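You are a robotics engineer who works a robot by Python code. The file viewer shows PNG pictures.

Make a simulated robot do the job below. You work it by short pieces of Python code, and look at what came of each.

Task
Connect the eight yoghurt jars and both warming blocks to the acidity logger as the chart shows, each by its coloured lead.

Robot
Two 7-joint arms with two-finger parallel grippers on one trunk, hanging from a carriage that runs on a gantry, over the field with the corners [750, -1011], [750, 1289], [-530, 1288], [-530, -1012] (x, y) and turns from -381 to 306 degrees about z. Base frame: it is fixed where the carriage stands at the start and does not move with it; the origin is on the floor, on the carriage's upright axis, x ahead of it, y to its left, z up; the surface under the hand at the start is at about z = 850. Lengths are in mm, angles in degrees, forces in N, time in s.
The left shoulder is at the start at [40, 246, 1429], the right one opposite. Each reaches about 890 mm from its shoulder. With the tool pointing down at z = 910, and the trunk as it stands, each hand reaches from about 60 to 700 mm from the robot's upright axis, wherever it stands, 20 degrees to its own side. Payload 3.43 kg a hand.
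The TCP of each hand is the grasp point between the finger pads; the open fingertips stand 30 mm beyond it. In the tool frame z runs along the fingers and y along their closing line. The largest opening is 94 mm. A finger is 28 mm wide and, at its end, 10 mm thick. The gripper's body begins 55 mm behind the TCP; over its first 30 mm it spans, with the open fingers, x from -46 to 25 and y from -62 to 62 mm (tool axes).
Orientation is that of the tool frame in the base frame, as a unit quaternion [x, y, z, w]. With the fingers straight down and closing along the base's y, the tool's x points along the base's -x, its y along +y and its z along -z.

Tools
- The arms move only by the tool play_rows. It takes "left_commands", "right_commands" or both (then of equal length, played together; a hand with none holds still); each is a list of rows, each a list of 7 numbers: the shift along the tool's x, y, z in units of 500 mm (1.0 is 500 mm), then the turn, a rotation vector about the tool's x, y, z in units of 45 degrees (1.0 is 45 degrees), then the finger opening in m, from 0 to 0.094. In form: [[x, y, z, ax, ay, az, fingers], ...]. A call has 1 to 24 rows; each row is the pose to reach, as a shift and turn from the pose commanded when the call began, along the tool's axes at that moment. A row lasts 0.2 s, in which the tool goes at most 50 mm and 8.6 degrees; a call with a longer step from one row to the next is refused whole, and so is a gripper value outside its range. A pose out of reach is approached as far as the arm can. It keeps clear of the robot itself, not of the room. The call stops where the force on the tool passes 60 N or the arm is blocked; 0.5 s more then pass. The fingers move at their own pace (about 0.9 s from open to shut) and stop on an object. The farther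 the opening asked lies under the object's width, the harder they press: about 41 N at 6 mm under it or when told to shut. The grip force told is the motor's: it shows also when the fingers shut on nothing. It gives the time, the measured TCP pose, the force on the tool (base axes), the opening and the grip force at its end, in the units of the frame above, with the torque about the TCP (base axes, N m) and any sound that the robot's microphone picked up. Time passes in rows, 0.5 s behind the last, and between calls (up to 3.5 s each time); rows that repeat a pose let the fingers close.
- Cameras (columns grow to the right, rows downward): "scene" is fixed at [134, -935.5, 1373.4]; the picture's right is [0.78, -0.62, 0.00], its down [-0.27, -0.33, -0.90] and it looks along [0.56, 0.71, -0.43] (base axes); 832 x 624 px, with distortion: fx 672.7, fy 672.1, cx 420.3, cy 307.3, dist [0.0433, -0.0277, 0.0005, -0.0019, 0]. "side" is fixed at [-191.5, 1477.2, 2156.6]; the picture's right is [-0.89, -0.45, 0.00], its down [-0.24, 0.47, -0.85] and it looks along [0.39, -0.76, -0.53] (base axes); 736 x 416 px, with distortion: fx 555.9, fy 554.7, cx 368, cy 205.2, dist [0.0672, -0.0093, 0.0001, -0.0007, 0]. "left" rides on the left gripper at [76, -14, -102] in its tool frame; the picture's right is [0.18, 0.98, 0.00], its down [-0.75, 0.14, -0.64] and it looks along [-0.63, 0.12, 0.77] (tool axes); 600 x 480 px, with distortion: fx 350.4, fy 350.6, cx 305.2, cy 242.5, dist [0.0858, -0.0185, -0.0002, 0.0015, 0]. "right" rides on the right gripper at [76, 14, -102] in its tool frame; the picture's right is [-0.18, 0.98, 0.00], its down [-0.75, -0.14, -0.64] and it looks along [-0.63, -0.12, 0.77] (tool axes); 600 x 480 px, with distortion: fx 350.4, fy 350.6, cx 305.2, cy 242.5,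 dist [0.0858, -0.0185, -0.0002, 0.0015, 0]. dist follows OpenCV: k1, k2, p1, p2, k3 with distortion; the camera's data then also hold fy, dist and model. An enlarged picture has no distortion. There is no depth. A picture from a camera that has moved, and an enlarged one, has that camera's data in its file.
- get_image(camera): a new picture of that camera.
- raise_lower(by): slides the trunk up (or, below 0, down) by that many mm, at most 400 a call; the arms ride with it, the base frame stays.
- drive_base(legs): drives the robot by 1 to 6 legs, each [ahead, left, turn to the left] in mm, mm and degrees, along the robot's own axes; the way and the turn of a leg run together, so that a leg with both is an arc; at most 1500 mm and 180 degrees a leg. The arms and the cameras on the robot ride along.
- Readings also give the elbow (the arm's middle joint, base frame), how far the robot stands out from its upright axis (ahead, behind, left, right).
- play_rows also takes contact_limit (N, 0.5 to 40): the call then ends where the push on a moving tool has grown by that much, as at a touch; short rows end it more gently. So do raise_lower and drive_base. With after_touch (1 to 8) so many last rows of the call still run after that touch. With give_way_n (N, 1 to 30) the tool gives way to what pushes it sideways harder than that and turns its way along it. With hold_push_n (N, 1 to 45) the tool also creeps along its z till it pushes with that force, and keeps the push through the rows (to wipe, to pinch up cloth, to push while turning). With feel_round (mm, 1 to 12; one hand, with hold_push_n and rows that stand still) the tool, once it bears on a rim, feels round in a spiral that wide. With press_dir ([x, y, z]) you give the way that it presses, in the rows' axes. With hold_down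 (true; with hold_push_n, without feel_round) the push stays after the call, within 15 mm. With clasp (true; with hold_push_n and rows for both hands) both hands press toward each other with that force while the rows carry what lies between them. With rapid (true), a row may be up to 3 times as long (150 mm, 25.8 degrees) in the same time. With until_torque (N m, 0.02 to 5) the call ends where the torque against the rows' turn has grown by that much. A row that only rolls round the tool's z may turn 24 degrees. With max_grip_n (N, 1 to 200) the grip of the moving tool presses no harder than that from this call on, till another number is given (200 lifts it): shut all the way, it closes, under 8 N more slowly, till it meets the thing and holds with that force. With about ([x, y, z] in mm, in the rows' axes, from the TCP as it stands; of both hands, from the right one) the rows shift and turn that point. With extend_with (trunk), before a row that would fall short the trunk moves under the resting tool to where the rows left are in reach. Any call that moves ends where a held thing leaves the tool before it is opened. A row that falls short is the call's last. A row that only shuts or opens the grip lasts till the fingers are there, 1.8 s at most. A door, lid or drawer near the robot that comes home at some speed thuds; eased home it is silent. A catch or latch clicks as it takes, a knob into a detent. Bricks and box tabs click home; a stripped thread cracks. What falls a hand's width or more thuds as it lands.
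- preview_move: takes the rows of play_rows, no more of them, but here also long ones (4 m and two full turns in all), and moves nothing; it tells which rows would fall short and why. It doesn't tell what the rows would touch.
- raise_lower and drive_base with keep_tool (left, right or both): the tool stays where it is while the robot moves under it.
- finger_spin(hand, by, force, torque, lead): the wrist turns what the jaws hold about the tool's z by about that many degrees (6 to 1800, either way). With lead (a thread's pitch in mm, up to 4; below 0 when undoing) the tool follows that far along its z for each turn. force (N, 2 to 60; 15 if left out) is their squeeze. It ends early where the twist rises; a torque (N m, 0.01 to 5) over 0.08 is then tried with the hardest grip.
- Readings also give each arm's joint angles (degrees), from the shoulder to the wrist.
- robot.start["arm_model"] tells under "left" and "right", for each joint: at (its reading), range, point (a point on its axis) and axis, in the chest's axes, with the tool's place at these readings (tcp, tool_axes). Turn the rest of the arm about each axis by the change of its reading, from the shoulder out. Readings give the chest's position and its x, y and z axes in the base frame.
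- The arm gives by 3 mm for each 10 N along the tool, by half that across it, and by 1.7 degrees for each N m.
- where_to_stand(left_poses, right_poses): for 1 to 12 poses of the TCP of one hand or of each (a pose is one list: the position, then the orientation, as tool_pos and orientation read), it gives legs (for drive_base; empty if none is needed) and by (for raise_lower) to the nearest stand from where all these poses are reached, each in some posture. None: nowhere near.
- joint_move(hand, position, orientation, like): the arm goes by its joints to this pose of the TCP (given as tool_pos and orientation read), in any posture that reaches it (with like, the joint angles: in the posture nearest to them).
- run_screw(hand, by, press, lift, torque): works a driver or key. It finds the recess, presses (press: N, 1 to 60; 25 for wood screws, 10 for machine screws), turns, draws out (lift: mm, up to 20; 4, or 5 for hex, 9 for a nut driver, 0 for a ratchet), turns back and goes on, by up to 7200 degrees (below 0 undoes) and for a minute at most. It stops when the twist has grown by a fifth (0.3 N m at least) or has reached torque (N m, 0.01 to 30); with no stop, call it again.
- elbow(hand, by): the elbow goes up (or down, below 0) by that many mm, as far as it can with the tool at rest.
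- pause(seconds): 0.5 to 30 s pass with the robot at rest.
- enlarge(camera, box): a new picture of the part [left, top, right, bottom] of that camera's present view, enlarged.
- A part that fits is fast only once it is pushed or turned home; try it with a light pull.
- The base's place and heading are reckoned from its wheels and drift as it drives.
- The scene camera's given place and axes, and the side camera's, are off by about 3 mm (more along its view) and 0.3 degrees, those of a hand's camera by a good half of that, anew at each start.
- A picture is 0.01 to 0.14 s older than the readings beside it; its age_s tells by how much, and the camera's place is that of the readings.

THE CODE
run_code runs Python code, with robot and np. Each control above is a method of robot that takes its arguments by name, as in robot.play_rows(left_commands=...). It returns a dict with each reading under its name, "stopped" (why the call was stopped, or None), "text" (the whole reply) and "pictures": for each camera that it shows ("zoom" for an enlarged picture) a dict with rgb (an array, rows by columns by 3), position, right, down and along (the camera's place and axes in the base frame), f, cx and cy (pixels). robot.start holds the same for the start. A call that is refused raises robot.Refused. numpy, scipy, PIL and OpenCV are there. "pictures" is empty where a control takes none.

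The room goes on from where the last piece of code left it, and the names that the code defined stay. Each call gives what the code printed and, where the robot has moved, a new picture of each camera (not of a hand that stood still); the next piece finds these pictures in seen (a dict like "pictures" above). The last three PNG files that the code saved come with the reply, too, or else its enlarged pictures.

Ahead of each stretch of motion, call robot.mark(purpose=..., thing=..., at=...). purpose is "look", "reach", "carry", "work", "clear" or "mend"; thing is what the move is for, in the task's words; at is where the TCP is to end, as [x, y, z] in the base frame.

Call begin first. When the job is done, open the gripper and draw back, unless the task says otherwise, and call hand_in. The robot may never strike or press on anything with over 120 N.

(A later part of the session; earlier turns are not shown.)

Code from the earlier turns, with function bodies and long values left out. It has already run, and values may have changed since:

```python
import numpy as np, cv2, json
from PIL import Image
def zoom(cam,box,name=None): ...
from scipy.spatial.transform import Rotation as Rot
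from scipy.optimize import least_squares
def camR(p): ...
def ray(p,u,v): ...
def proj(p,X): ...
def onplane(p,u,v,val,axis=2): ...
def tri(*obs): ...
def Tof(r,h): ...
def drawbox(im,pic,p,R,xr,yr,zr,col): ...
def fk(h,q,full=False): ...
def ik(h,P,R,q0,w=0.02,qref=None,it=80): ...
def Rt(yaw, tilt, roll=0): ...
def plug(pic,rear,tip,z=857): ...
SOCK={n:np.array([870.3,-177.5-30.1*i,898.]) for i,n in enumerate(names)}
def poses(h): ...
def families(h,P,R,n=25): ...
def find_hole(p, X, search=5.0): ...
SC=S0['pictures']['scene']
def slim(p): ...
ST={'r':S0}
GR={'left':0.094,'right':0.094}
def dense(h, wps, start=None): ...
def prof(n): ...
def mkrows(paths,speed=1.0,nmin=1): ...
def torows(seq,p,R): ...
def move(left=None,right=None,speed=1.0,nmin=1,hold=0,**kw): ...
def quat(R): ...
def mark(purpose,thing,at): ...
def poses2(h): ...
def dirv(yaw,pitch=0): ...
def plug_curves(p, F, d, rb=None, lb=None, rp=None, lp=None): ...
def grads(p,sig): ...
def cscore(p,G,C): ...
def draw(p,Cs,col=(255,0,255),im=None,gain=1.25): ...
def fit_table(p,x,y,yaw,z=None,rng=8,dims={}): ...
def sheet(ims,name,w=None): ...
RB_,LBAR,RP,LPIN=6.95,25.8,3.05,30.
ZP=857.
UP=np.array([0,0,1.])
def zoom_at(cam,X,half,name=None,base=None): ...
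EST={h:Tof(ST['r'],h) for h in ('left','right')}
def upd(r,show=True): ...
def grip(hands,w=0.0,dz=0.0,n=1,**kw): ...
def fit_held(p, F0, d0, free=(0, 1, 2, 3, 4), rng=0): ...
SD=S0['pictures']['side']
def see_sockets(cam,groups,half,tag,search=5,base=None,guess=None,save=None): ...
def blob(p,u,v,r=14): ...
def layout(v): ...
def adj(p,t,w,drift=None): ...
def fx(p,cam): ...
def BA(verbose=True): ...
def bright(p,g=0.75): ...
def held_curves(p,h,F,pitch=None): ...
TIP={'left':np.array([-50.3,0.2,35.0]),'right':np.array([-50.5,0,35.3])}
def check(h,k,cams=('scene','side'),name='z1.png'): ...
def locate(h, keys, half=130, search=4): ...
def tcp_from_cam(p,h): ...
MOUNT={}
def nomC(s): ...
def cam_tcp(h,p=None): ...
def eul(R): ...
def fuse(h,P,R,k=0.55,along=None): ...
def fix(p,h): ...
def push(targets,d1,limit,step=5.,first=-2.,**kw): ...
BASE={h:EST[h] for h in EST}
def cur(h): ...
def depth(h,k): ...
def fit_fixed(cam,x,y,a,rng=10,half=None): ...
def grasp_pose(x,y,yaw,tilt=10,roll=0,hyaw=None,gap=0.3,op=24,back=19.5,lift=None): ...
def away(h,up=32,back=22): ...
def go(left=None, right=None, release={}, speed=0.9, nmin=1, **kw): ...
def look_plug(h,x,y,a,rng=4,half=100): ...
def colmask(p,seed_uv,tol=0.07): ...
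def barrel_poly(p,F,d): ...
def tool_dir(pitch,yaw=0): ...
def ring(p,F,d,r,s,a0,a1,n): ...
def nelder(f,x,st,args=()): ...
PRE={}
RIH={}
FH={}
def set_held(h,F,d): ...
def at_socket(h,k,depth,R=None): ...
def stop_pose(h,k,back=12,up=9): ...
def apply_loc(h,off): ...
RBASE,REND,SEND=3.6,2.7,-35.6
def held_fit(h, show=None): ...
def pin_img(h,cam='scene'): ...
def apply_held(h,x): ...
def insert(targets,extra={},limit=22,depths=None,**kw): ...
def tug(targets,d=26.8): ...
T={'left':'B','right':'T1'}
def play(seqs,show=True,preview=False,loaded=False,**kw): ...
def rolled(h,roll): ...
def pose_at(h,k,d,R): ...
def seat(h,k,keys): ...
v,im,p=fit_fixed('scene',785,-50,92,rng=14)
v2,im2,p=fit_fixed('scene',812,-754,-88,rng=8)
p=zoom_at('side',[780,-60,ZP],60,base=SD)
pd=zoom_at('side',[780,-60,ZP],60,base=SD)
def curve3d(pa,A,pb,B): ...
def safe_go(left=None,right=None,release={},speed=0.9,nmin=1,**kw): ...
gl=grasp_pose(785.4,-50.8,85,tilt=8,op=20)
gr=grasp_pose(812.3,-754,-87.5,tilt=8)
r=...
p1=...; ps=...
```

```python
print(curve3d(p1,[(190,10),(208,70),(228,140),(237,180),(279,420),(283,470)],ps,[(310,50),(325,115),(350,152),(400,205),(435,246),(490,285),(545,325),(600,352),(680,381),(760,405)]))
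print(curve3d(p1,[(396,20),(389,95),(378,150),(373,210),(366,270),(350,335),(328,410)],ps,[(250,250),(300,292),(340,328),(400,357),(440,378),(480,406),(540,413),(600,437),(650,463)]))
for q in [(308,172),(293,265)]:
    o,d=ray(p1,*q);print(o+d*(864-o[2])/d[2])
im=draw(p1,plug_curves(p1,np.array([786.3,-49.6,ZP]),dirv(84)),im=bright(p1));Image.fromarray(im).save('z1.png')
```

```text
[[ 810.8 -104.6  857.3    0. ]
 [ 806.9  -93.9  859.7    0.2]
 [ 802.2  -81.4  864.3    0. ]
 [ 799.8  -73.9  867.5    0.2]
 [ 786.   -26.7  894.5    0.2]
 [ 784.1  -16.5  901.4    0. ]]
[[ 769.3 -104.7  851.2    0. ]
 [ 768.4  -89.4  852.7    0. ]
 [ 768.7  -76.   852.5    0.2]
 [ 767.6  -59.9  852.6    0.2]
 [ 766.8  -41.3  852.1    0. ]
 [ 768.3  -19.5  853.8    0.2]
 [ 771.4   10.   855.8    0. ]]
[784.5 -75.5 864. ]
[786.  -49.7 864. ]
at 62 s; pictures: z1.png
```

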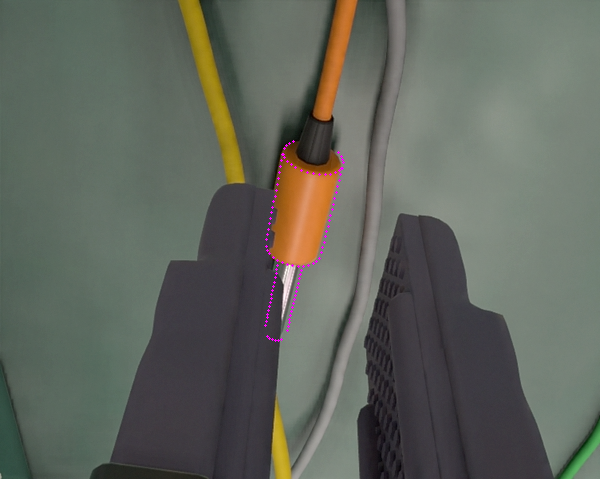

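```python
gl=grasp_pose(786.2,-49.5,85,tilt=5,roll=7,op=20,gap=0.3);gr=grasp_pose(814.1,-752.2,-87.4,tilt=8,gap=0.0,back=20)
bk=-31*dirv(85)
r=move(left=[(gl[0]+bk+[-1,0,22],gl[1],0.0205),(gl[0]+bk+[-0.5,1,3],gl[1]),(gl[0]+bk*0.75+[0,0,0.8],gl[1]),(gl[0],gl[1])],right=[(gr[0]+18*UP,gr[1]),(gr[0],gr[1])],nmin=14,contact_limit=5)
print(gl[0],gl[2],gr[0],gr[2])
def pre_fit(h,x,y,a,rng=2):
    P,R=EST[h];p=zoom_at(h,P+R@[-10,0,26],90)
    v=fit_table(p,x,y,a,rng=rng);F=np.array([v[0],v[1],ZP]);d=dirv(v[2]);PRE[h]=(R.T@(F-P),R.T@d);print(h,v,PRE[h][0],np.round(PRE[h][1],3).tolist())
    return draw(p,plug_curves(p,F,d),im=bright(p))
sheet([pre_fit('left',786.2,-49.5,85),pre_fit('right',814.1,-752.2,-87.4)],'z1.png')
ps=zoom_at('scene',[785,-50,ZP],70,base=SC);Image.fromarray(bright(ps)).save('z2.png')
```

```text
t=66.4 stopped=None
 left: [785.7 -71.8 883.4] yaw 85.0 roll 6.7 tilt 5.1 F [-0.2, 0.0, 1.3] T [0.01, -0.01, 0.03] w 20.5 g 0.0 q [4, 3, -9, 76, 13, -87, 81]
 right: [ 814.3 -728.1  882.7] yaw -87.4 roll 0.1 tilt 8.1 F [0.4, 0.9, 0.4] T [0.03, 0.01, 0.05] w 25.5 g 0.0 q [11, 21, 0, 64, -42, -70, 123] 
   left measured-aim [-1.2 -0.5  0.4]
   right measured-aim [1.5 0.4 1.7]
[787.5 -71.5 883.5] 26.790558330538882 [ 813.  -728.8  881.7] 24.89877867820317
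left [784.1 -47.8  81.4] [-21.2   1.6  29.1] [-0.995, -0.062, 0.08]
right [ 814.3 -751.   -87.4] [-18.7  -0.6  28.5] [-0.99, -0.001, 0.14]
at 66 s; pictures: scene, right, left, side, z1.png, z2.png
```

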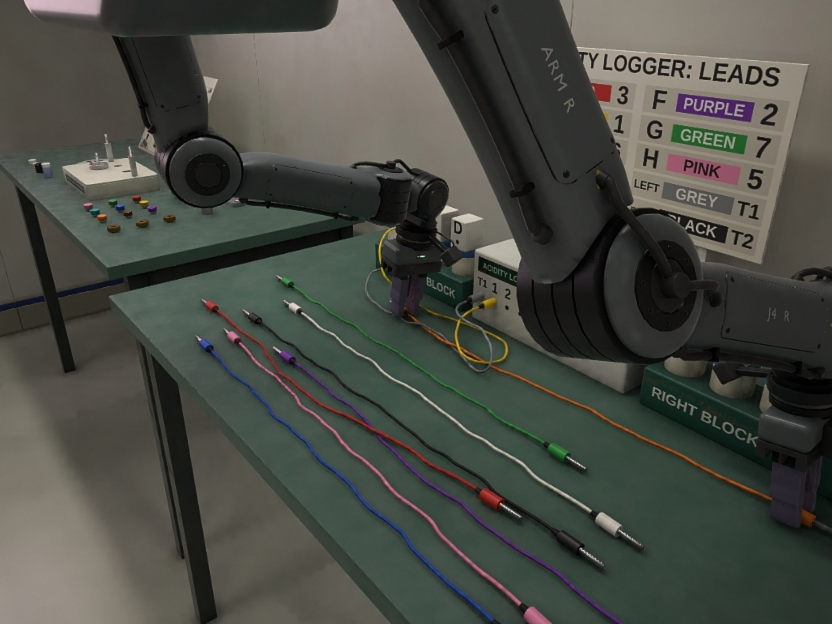

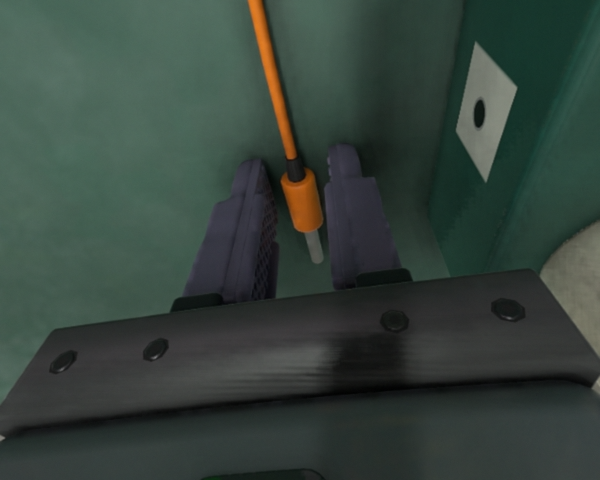

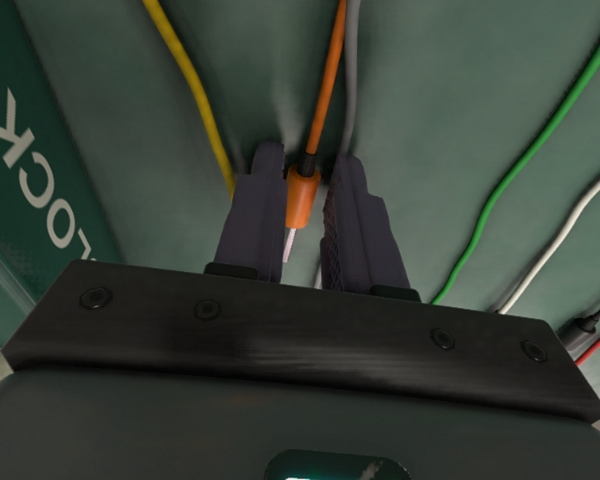

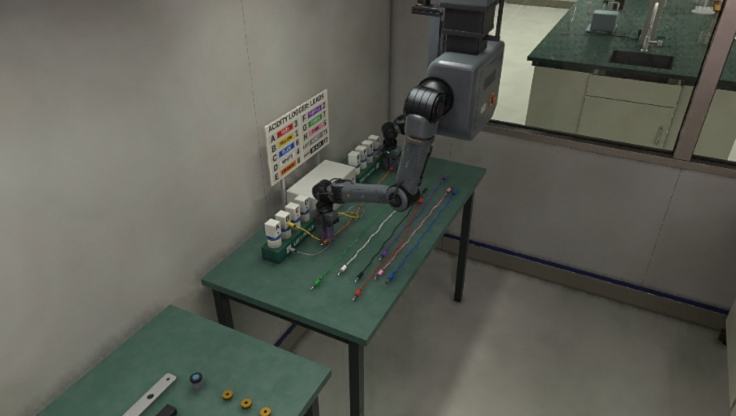

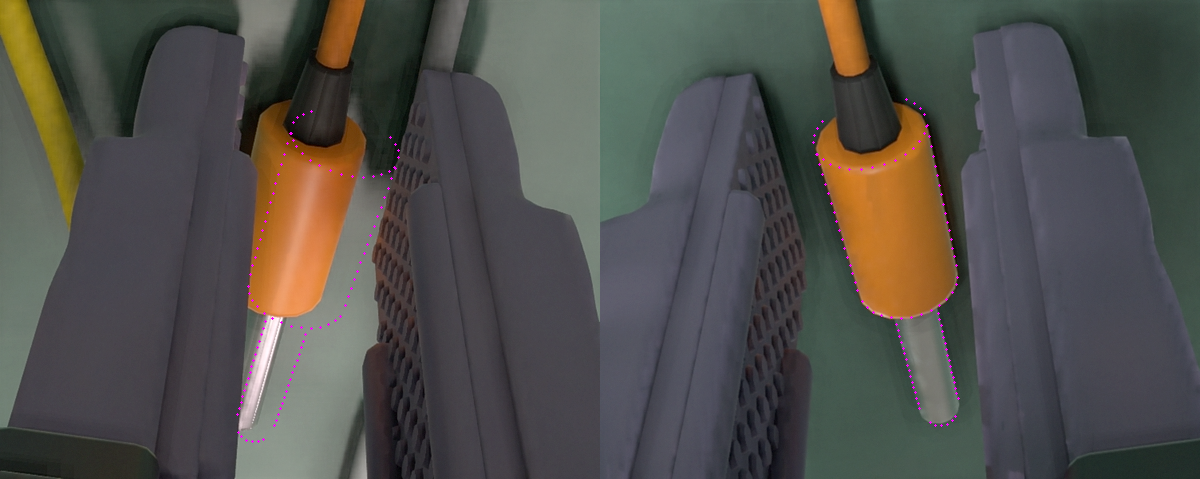

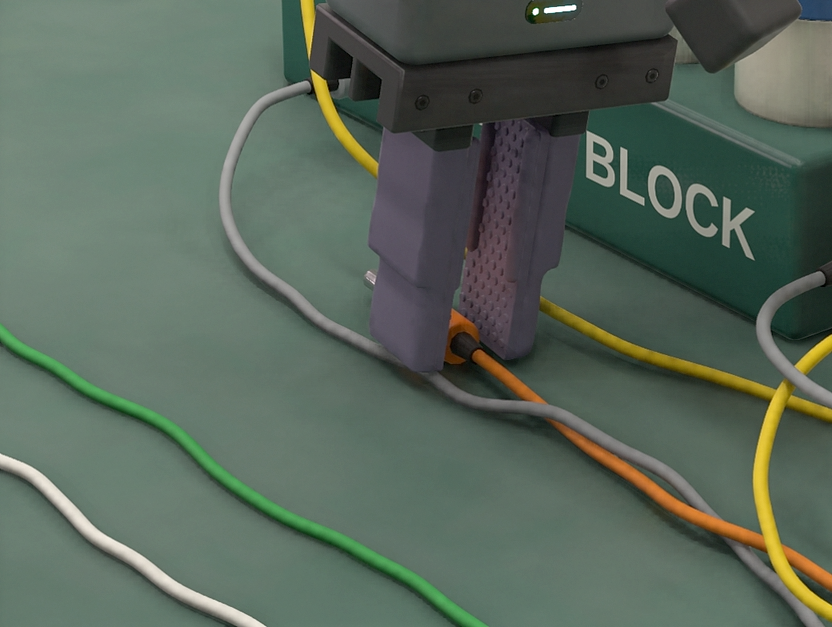

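```python
def held_fit(h,span=2.0):
    P,R=EST[h];p=zoom_at(h,P+R@[-3,0,24],60);F0,p0=FH[h];G0=F0-15*tool_dir(p0)
    uf=proj(p,P+R@[14.5,-4.2 if h=='left' else 4.2,-25])[0]
    c0=ring(p,P+R@F0,R@tool_dir(p0),6.8,0,-70,70,41);u=proj(p,c0)[:,0];sel=(u>uf+12) if h=='left' else (u<uf-12)
    def curves(x):
        d=tool_dir(p0+x[1]);F=P+R@(G0+(15+x[0])*d);d=R@d
        c=ring(p,F,d,6.8,0,-70,70,41)[sel]
        return [c,ring(p,F,d,RBASE,-LBAR,-60,60,len(c))]
    G=grads(p,2.0);best=min([(-cscore(p,G,curves((a,b))),a,b) for a in np.arange(-span,span+.1,.25) for b in np.arange(-3,3.1,.5)])
    x,_=nelder(lambda x:-cscore(p,G,curves(x)),best[1:],[.2,.4])
    im=draw(p,curves((0,0)),col=(0,255,255),im=bright(p));im=draw(p,curves(x),im=im)
    print(h,'held shift',round(x[0],2),'pitch',round(x[1],2));return x,im[:,130:470]
def after_grip(h,back=19.5):
    P,R=EST[h];t=(ZP-P[2])/R[2,2];pitch=np.degrees(np.arcsin(-R[2,0]/np.hypot(R[2,0],R[2,2])))
    set_held(h,np.array([0,0,t])+back*tool_dir(pitch),tool_dir(pitch))
    x,im=held_fit(h,3.0);apply_held(h,x);return im
grip(['left','right'],0.0,show=False)
print(ST['r']['left_width'],ST['r']['right_width'])
sheet([after_grip('left'),after_grip('right')],'z1.png')
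pl,Rl=cur('left');pr,Rr_=cur('right')
b=stop_pose('right','E')
mark('carry','orange lead to jar E and socket 8',b[0])
r=safe_go(left=[(pl+[-5,-12,20],Rl),([762,-140,945],Rt(60,5,3)),([775,-240,965],Rt(25,6)),([785,-325,960],RIH['left'])],
     right=[(pr+[-4,3,22],Rr_),([790,-650,965],Rt(-45,8)),(b[0]+[-18,-12,0],Rt(-8,8)),b],speed=0.7)
Image.fromarray(bright(fix(zoom('scene',[360,245,600,425]),'scene'))).save('z2.png')
```

```text
12.6 12.4
left tip [-49.3   0.1  31.5] pitch 5.0
left held shift 0.12 pitch 1.02
left tip [-49.4   0.1  32.3] pitch 6.0
right tip [-49.    0.1  32.5] pitch 8.1
right held shift 0.21 pitch 0.15
right tip [-49.2   0.1  32.7] pitch 8.2
t=71.4 stopped=None
 left: [ 786.5 -323.4  958.8] yaw -0.0 roll -0.1 tilt 6.1 F [0.6, 0.2, 0.2] T [0.0, 0.03, -0.02] w 12.6 g 41.4 q [10, -2, -36, 83, -13, -87, 49]
 right: [ 822.3 -534.1 1006.9] yaw 0.2 roll 0.2 tilt 7.8 F [0.5, -0.1, -0.5] T [-0.02, 0.01, 0.02] w 12.4 g 40.8 q [8, -4, 11, 92, -68, -94, 56] 
   left measured-aim [ 1.8  1.4 -0.3]
   right measured-aim [ 0.4 -0.7  1.8]
at 71 s; pictures: scene, right, left, side, z1.png, z2.png
```

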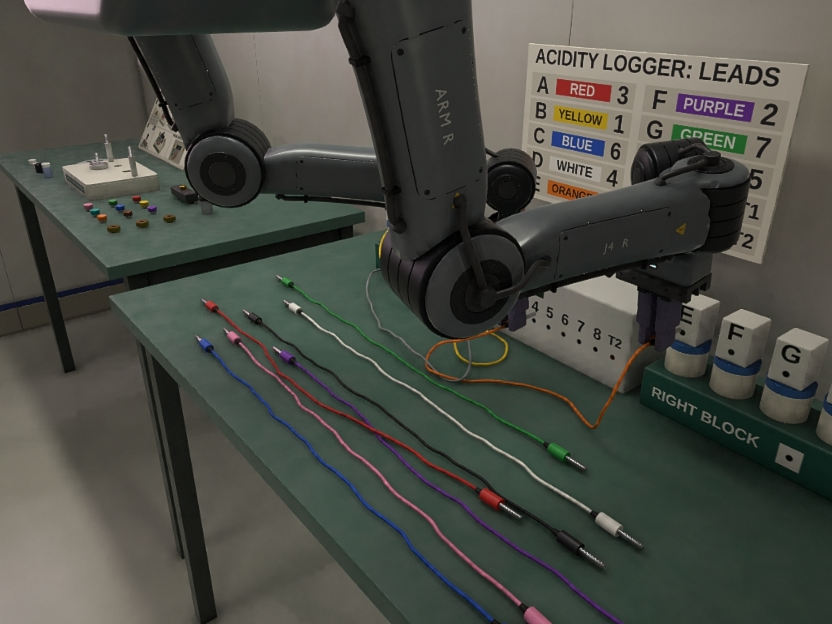

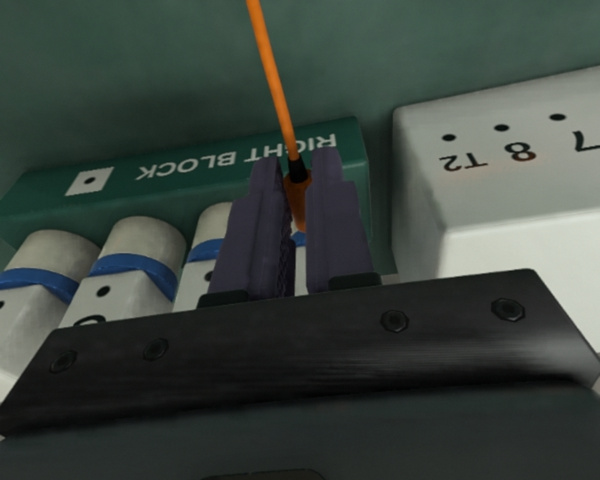

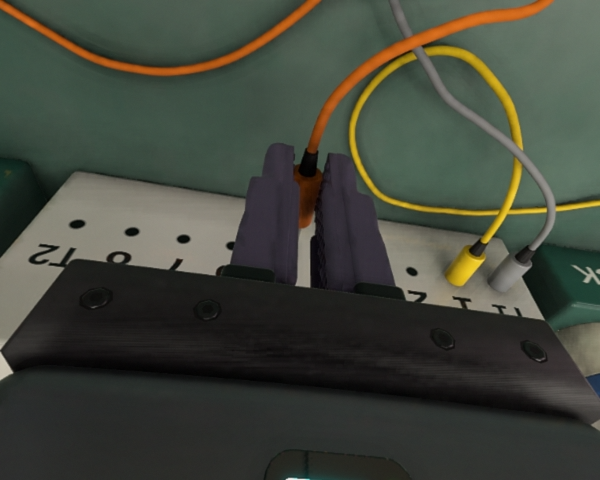

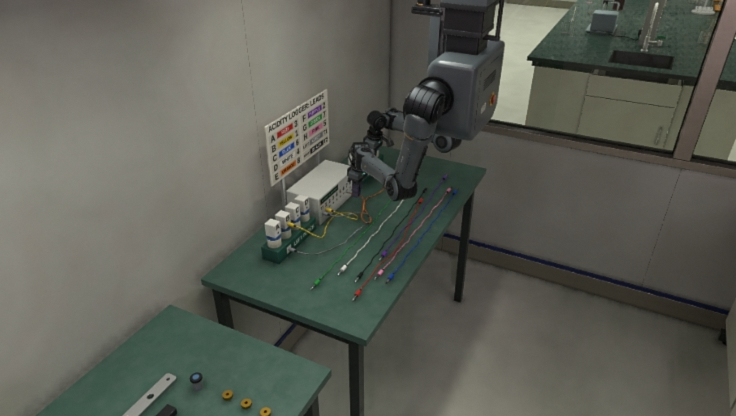

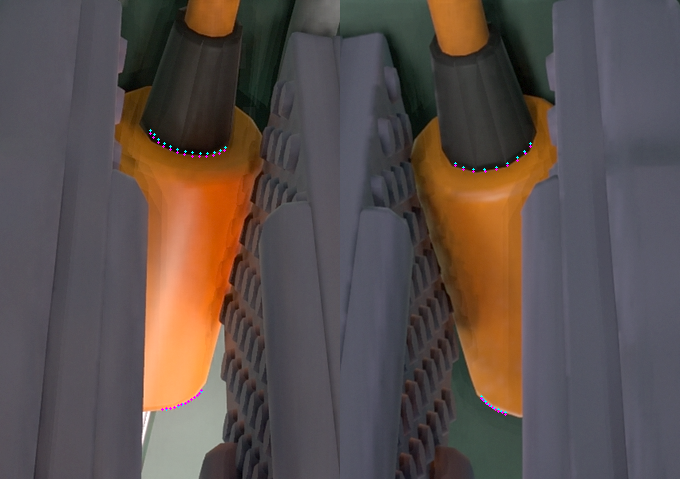

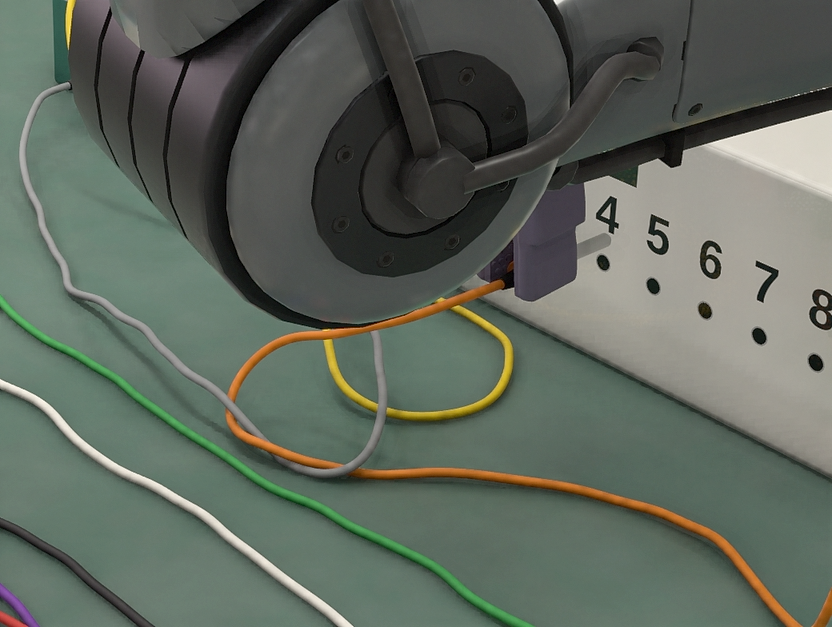

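```python
def aim(h,keys):
    off,ob=locate(h,keys);apply_loc(h,off)
    x,im=held_fit(h);apply_held(h,x);return im
i1=aim('right',['F','G','H','RB','T2','8','7'])
i2=aim('left',['2','7','8','T2'])
sheet([i1,pin_img('right'),i2,pin_img('left')],'z1.png')
```

```text
right seen ['G', 'RB', 'T2', '8', '7'] offset [-0.27, -0.2, -0.03] rms 0.11
right held shift 0.01 pitch -0.1
right tip [-49.2   0.1  32.6] pitch 8.1
left seen ['2', '7', '8', 'T2'] offset [-1.01, -0.66, 0.69] rms 0.03
left held shift -0.14 pitch 0.65
left tip [-49.2   0.1  32.7] pitch 6.7
at 71 s; pictures: z1.png
```

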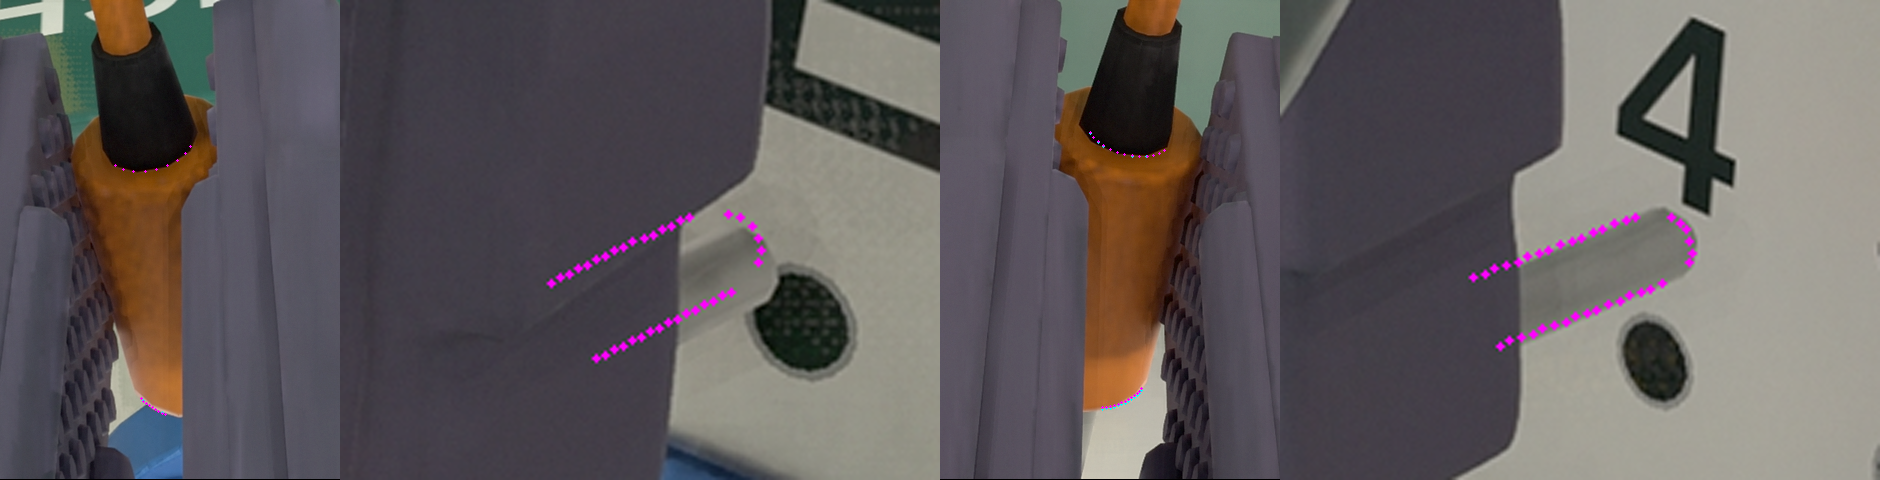

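```python
def tool_img(h,k,half=70):
    P,R=EST[h];p=zoom_at('scene',P+R@[-15,0,-10],half,base=SC);F,pt=FH[h]
    im=draw(p,plug_curves(p,P+R@F,R@tool_dir(pt))[2:4]+[SOCK[k][None]],im=bright(p))
    im=draw(p,[P+np.array([[25.3,y,-63.6] for y in (-39.3,-21.6,21.6,39.3)])@R.T,ring(p,P+R@F,R@tool_dir(pt),REND,SEND,-180,180,16)],im=im)
    return im,p
im,ps=tool_img('right','E');Image.fromarray(cv2.resize(im,None,fx=1.5,fy=1.5,interpolation=cv2.INTER_CUBIC)).save('z1.png')
```

```text
at 71 s; pictures: z1.png
```

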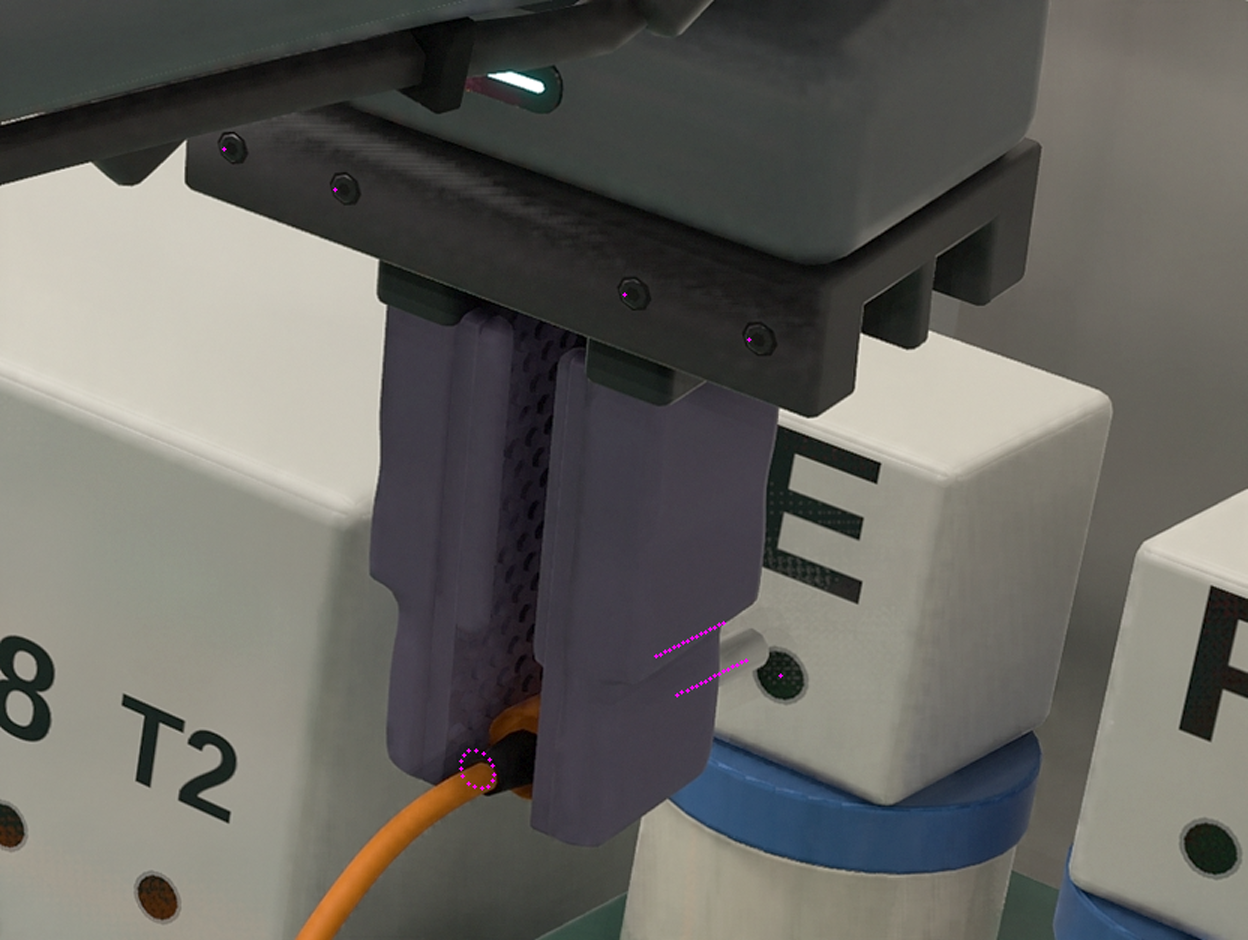

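```python
SCREWS=np.array([[25.3,y,-63.6] for y in (39.3,21.6,-21.6,-39.3)])
def locate(h,keys,search=4,screws=None,quiet=False):
    obs=[];base=robot.get_image(camera=h)['pictures'][h];pb=fix(base,h)
    for k in keys:
        u,v=proj(pb,SOCK[k])
        if not(8<u<592 and 8<v<330): continue
        p=zoom_at(h,SOCK[k],60,base=base);f=find_hole(p,SOCK[k],search)
        if f is not None and abs(f[1]-3.9)<0.15: obs.append((slim(p),k,f[0]))
    if not obs: print(h,'no socket seen');return None,obs
    P,R=EST[h];piv=P+R@[-20,0,28]
    def res(x):
        D=Rot.from_rotvec(np.radians(x[3:]));r=[]
        for p,k,uv in obs:
            X=piv+D.inv().apply(SOCK[k]-piv-x[:3]);r+=list((proj(p,X)-uv)*np.linalg.norm(X-p['position'])/p['f']/0.1)
        if screws:
            ps,uvs=screws
            for s,uv in zip(SCREWS,uvs):
                if uv is None: continue
                X=piv+x[:3]+D.apply(P+R@s-piv);r+=list((proj(ps,X)-uv)*np.linalg.norm(X-ps['position'])/ps['f']/0.4)
        return np.r_[r,x[:3]/1.3,x[3:]/0.13]
    o=least_squares(res,np.zeros(6));x=o.x;D=Rot.from_rotvec(np.radians(x[3:])).as_matrix()
    print(h,'seen',[o_[1] for o_ in obs],'hand off by',np.round(x,2).tolist(),'rms',round(float(np.sqrt(np.mean(o.fun[:2*len(obs)]**2))*0.1),2))
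    return (piv+x[:3]+D@(P-piv),D@R),obs
def apply_loc(h,T):
    if T is not None: EST[h]=T;BASE[h]=T
def seat(h,k,keys):
    T,ob=locate(h,keys)
    if T is not None: print('  seated depth',h,k,T[0]+T[1]@TIP[h]-SOCK[k])
T1_,ob=locate('right',['F','G','H','RB','T2','8','7'])
T2_,ob=locate('right',['F','G','H','RB','T2','8','7'],screws=(ps,[(np.array(q)+.5)/1.5-.5 for q in [(232,147),(345,188),(634,293),(760,339)]]))
apply_loc('right',T2_)
def deepen(h,lam):
    F,pt=FH[h];c=MOUNT[h][0];G=F-13*tool_dir(pt);d=(G-c)*[1,0,1];d/=np.linalg.norm(d);set_held(h,F+lam*d,tool_dir(pt))
deepen('right',1.5)
x,i1=held_fit('right');apply_held('right',x)
im,ps=tool_img('right','E');Image.fromarray(cv2.resize(im,None,fx=1.5,fy=1.5,interpolation=cv2.INTER_CUBIC)).save('z1.png')
```

```text
right seen ['G', 'RB', 'T2', '8', '7'] hand off by [0.05, -0.32, 0.09, 0.07, 0.05, 0.11] rms 0.04
right seen ['G', 'RB', 'T2', '8', '7'] hand off by [0.19, -0.58, 0.21, 0.15, 0.18, 0.16] rms 0.01
right tip [-50.    0.1  33.8] pitch 8.1
right held shift 0.11 pitch -1.22
right tip [-50.3   0.1  32.9] pitch 6.9
at 71 s; pictures: z1.png
```

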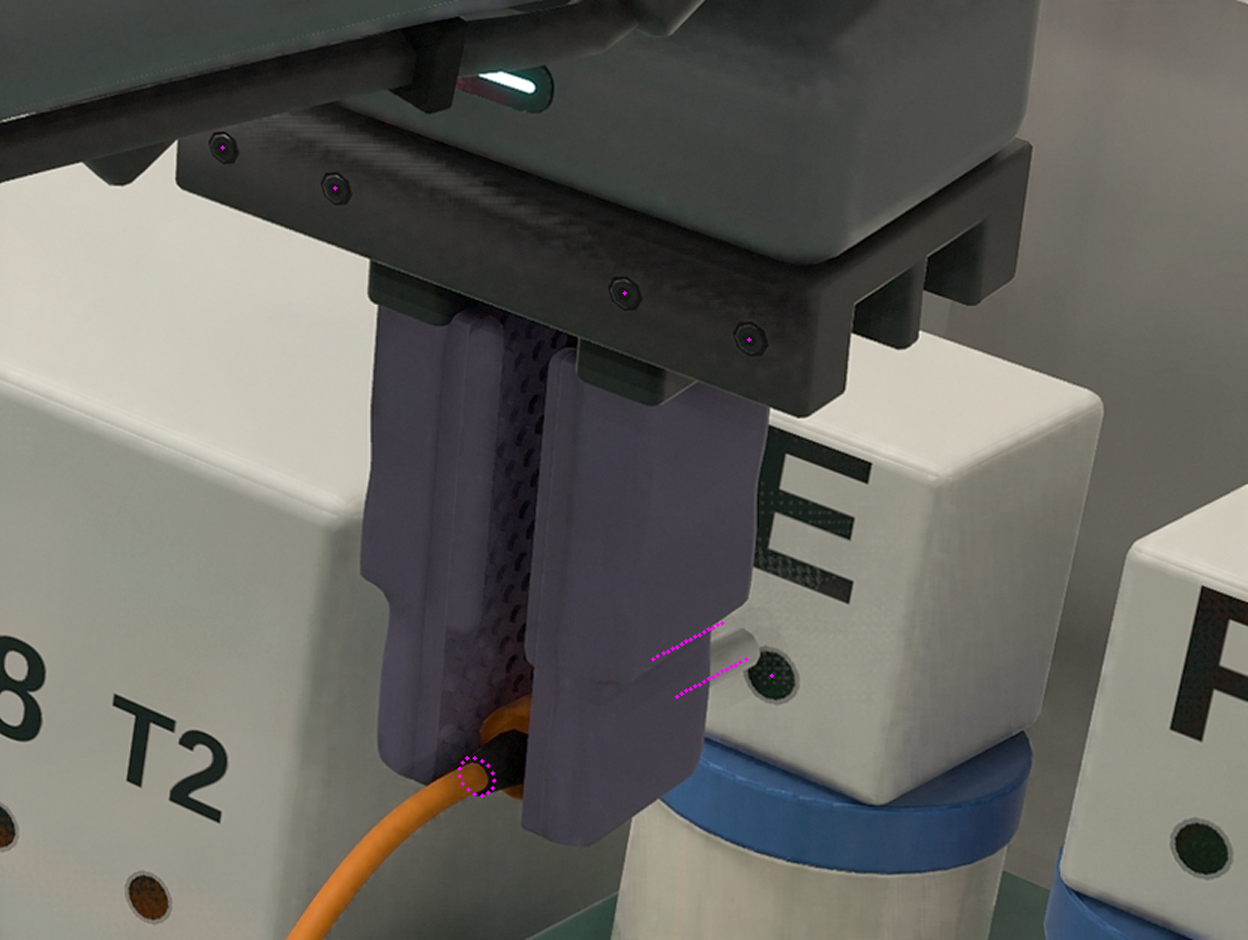

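```python
set_held('right',np.array([-50,0,33.9])-LPIN*tool_dir(8.3),tool_dir(8.3));TIP['right'][1]=-0.2
OFF={'left':np.array([0,0,0.2]),'right':np.array([0,0,0.1])}
DEPTHS=[-5,-2.5,-0.5,1.5,3.5,6,10,15,20,25,29,32,34.5,36,36.5]
def tug(targets):
    s={}
    for h,k in targets.items():
        P,R=cur(h);d0=(P+R@TIP[h]-SOCK[k])[0];d=d0-(max(0,-ST['r'][h+'_force'][0])+5)/1.75
        s[h]=[pose_at(h,k,x,RIH[h]) for x in ((d0+d)/2,d,d)]
    r=play(s,loaded=True,show=False)
    for h,k in targets.items(): print('  tug',h,k,'force',r[h+'_force'],'tip-socket',depth(h,k),r.get('heard'))
    return r
def press(T,**kw):
    s={h:[pose_at(h,k,d,RIH[h]) for d in (-5,5,15,25,37)] for h,k in T.items()}
    t=play(s,preview=True,show=False)
    if not t.startswith('every row'): print('NOT MOVED',t);return None
    r=insert(T,**kw)
    if not r['stopped'] and str(r.get('heard')).count('snap')==len(T): tug(T);return True
    return False
mark('work','orange lead into jar E',at_socket('right','E',30))
ok=press({'right':'E'});print(ok)
seat('right','E',['F','G','H','RB','T2','8','7'])
Image.fromarray(bright(fix(zoom('scene',[440,280,740,505]),'scene'))).save('z1.png')
```

```text
right tip [-50.    0.1  33.9] pitch 8.3
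t=74.8 stopped=None
 left: [ 784.1 -323.3  958.4] yaw -0.0 roll -0.1 tilt 6.0 F [-0.4, 0.6, 0.3] T [0.02, 0.0, -0.03] w 12.6 g 41.0 q [10, -2, -36, 83, -13, -87, 49]
 right: [ 862.4 -530.5  996.8] yaw -0.1 roll -0.2 tilt 7.9 F [-17.1, 1.5, 8.4] T [0.07, 0.15, 0.06] w 12.4 g 41.1 q [15, 2, 3, 82, -62, -88, 58] {'heard': 'snap'}
   right measured-aim [-6.4  1.5  0.7]
  tip-socket right E [29.9  1.3  0.4]
  tug right E force [10.0, 0.3, -6.1] tip-socket [27.7  0.2  0.2] None
True
right seen ['F', 'G', 'RB', 'T2', '8'] hand off by [-0.28, -0.32, -0.24, 0.08, 0.02, 0.04] rms 0.02
  seated depth right E [27.4 -0.1 -0. ]
at 76 s; pictures: scene, right, side, z1.png
```

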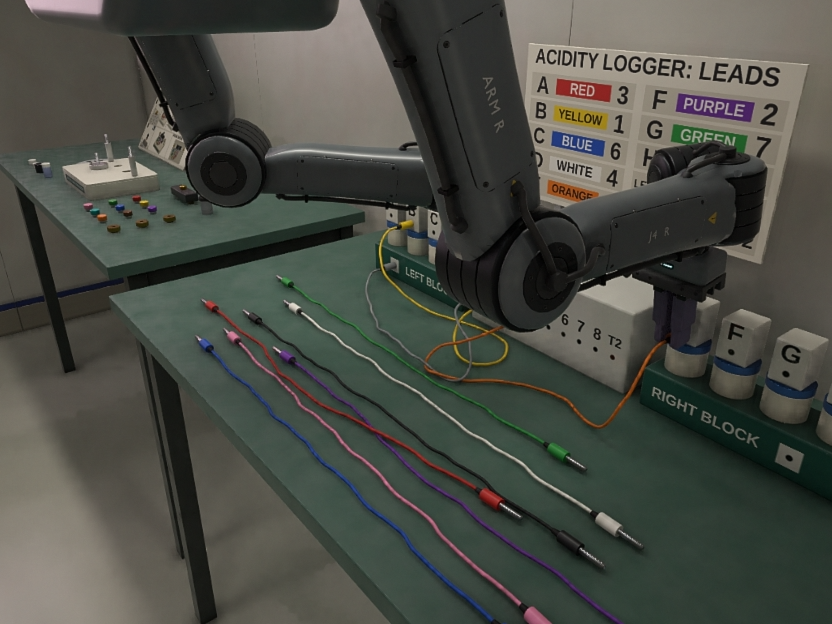

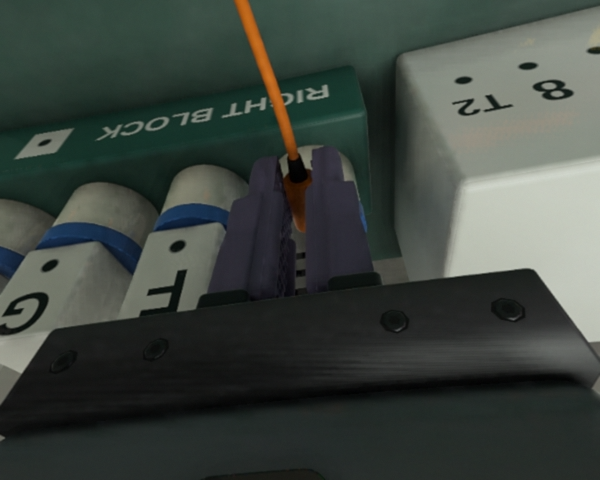

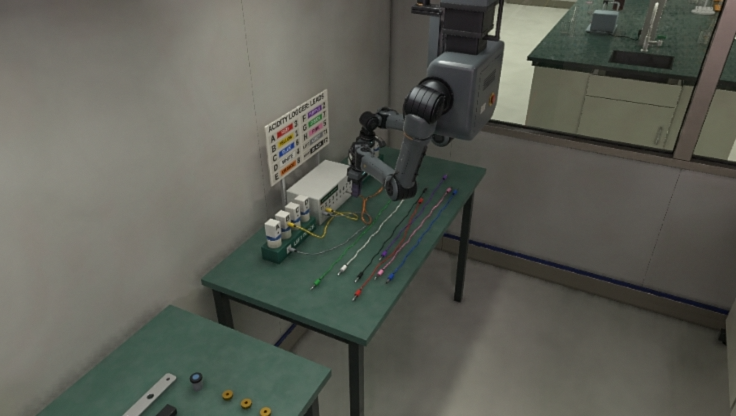

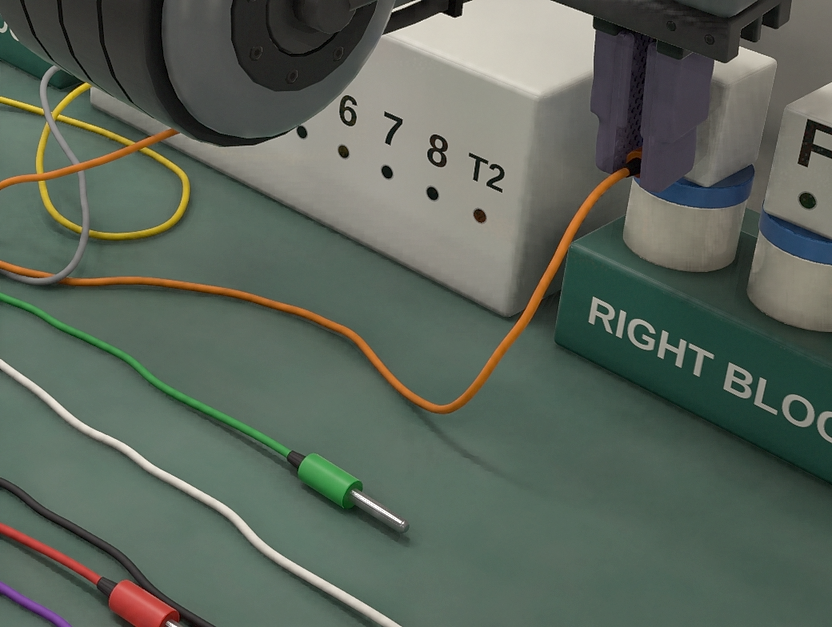

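```python
def seat_img(k,cam='scene',half=70):
    p=zoom_at(cam,SOCK[k]+[-15,0,0],half,base=SC if cam=='scene' else SD);F=SOCK[k];d=np.array([1.,0,0])
    C=plug_curves(p,F,d);im=draw(p,C[:2]+C[4:6]+[ring(p,F,d,REND,SEND,-180,180,16),ring(p,F,d,RBASE,-LBAR,-180,180,20)],im=bright(p))
    u,v=np.clip(proj(p,SOCK[k]+[-18,0,0]),[110,80],[im.shape[1]-110,im.shape[0]-80]).astype(int)
    return cv2.resize(im[v-80:v+80,u-110:u+110],None,fx=3,fy=3,interpolation=cv2.INTER_CUBIC)
sheet([seat_img('E'),seat_img('B'),seat_img('LB')],'z1.png')
x,i1=held_fit('right')
```

```text
right held shift 0.05 pitch -1.77
at 76 s; pictures: z1.png
```

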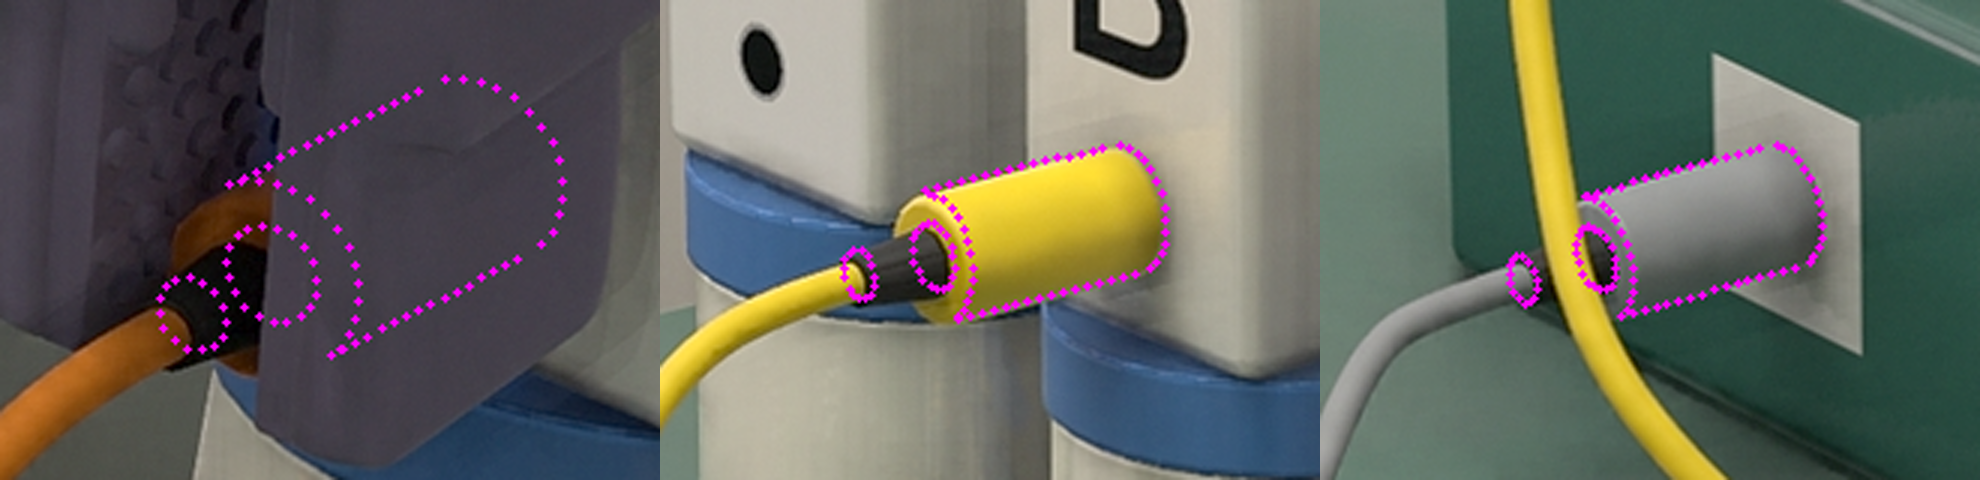

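```python
DEPTHS=[-5,-2.5,-0.5,1.5,3.5,6,10,15,20,25,29,32,34.5,36.3,36.3,32]
def tug(targets,pull=4.0):
    s={}
    for h,k in targets.items():
        P,R=cur(h);d0=(P+R@TIP[h]-SOCK[k])[0];d=d0-(-ST['r'][h+'_force'][0]+pull)/2.15
        s[h]=[pose_at(h,k,x,RIH[h]) for x in (d,d)]
    r=play(s,loaded=True,show=False)
    for h,k in targets.items(): print('  tug',h,k,'force',r[h+'_force'],'tip-socket',depth(h,k),r.get('heard'))
    return r
mark('mend','orange lead into jar E',at_socket('right','E',30))
r=play({'right':[pose_at('right','E',d,RIH['right']) for d in (26,30,33,35,36.3,36.3,32)]},contact_limit=35,loaded=True);print(depth('right','E'))
if r.get('heard'): tug({'right':'E'})
seat('right','E',['F','G','H','RB','T2','8','7'])
sheet([seat_img('E')],'z1.png')
```

```text
t=77.5 stopped=None
 left: [ 785.8 -322.9  958.5] yaw -0.0 roll -0.1 tilt 6.1 F [-0.2, 0.3, 0.8] T [0.03, -0.03, 0.02] w 12.6 g 41.0 q [10, -2, -36, 83, -13, -87, 49]
 right: [ 863.  -531.9  997.2] yaw -0.2 roll -0.1 tilt 7.9 F [-5.7, 1.2, 3.9] T [0.03, 0.16, -0.01] w 12.4 g 41.0 q [14, 2, 3, 83, -62, -88, 58] 
   right measured-aim [-2.   0.8  0.8]
[29.8  0.6  0.6]
right seen ['F', 'G', 'RB', 'T2', '8'] hand off by [0.26, -0.78, -0.94, 0.04, -0.02, 0.02] rms 0.02
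  seated depth right E [30.1 -0.1 -0.4]
at 78 s; pictures: scene, side, z1.png
```

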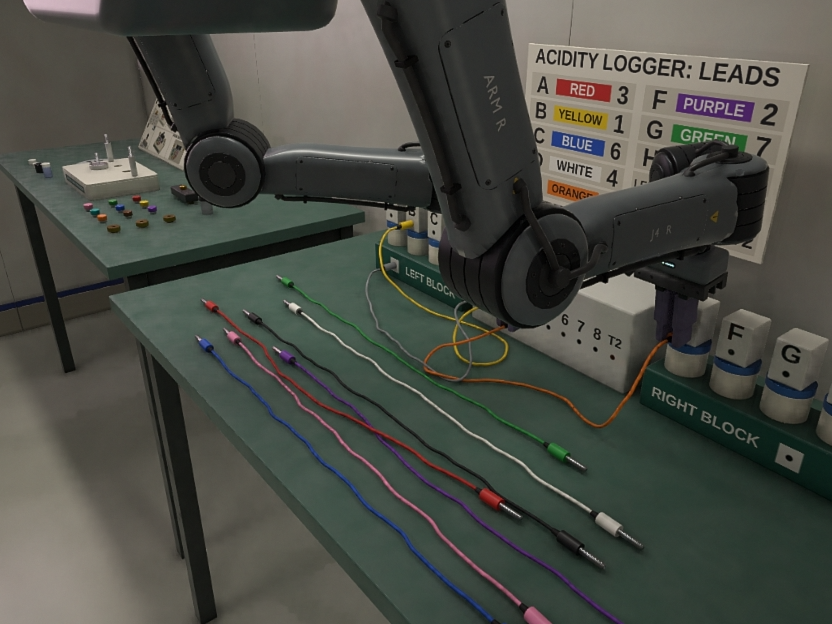

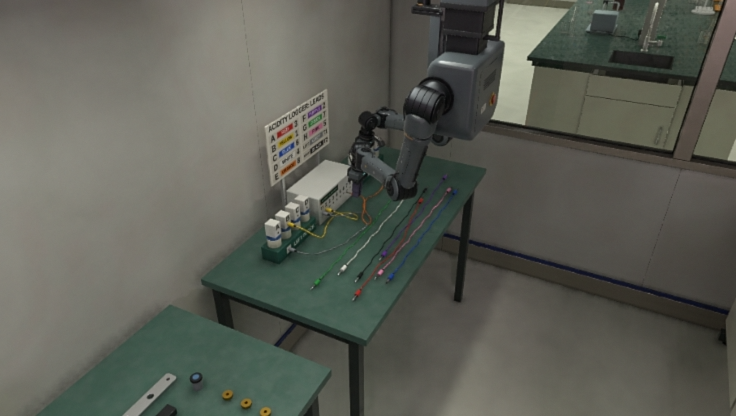

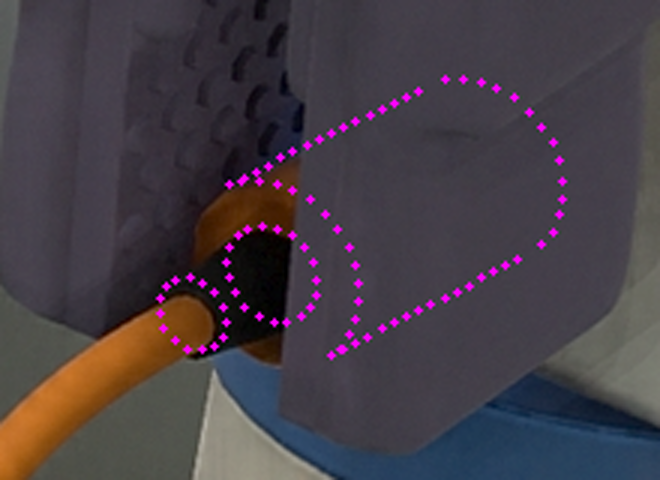

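```python
mark('work','orange lead in jar E',at_socket('right','E',28))
tug({'right':'E'},pull=3.5)
seat('right','E',['F','G','H','RB','T2','8','7'])
v,im,p=fit_fixed('scene',690,-520,-90,rng=8);print('green R',v);GRn=v
v,im2,p=fit_fixed('scene',683,186,90,rng=8);print('green L',v);GLn=v
sheet([seat_img('E')],'z1.png');sheet([im,im2],'z2.png')
```

```text
tug right E force [5.0, -0.4, -2.6] tip-socket [29.9  0.6  0.6] None
right seen ['F', 'G', 'RB', 'T2', '8'] hand off by [0.12, -0.79, -0.83, 0.08, 0.03, 0.01] rms 0.02
  seated depth right E [30.  -0.2 -0.2]
green R [ 689.6 -521.5  -90. ]
green L [684.6 184.   86.7]
at 78 s; pictures: scene, side, z1.png, z2.png
```

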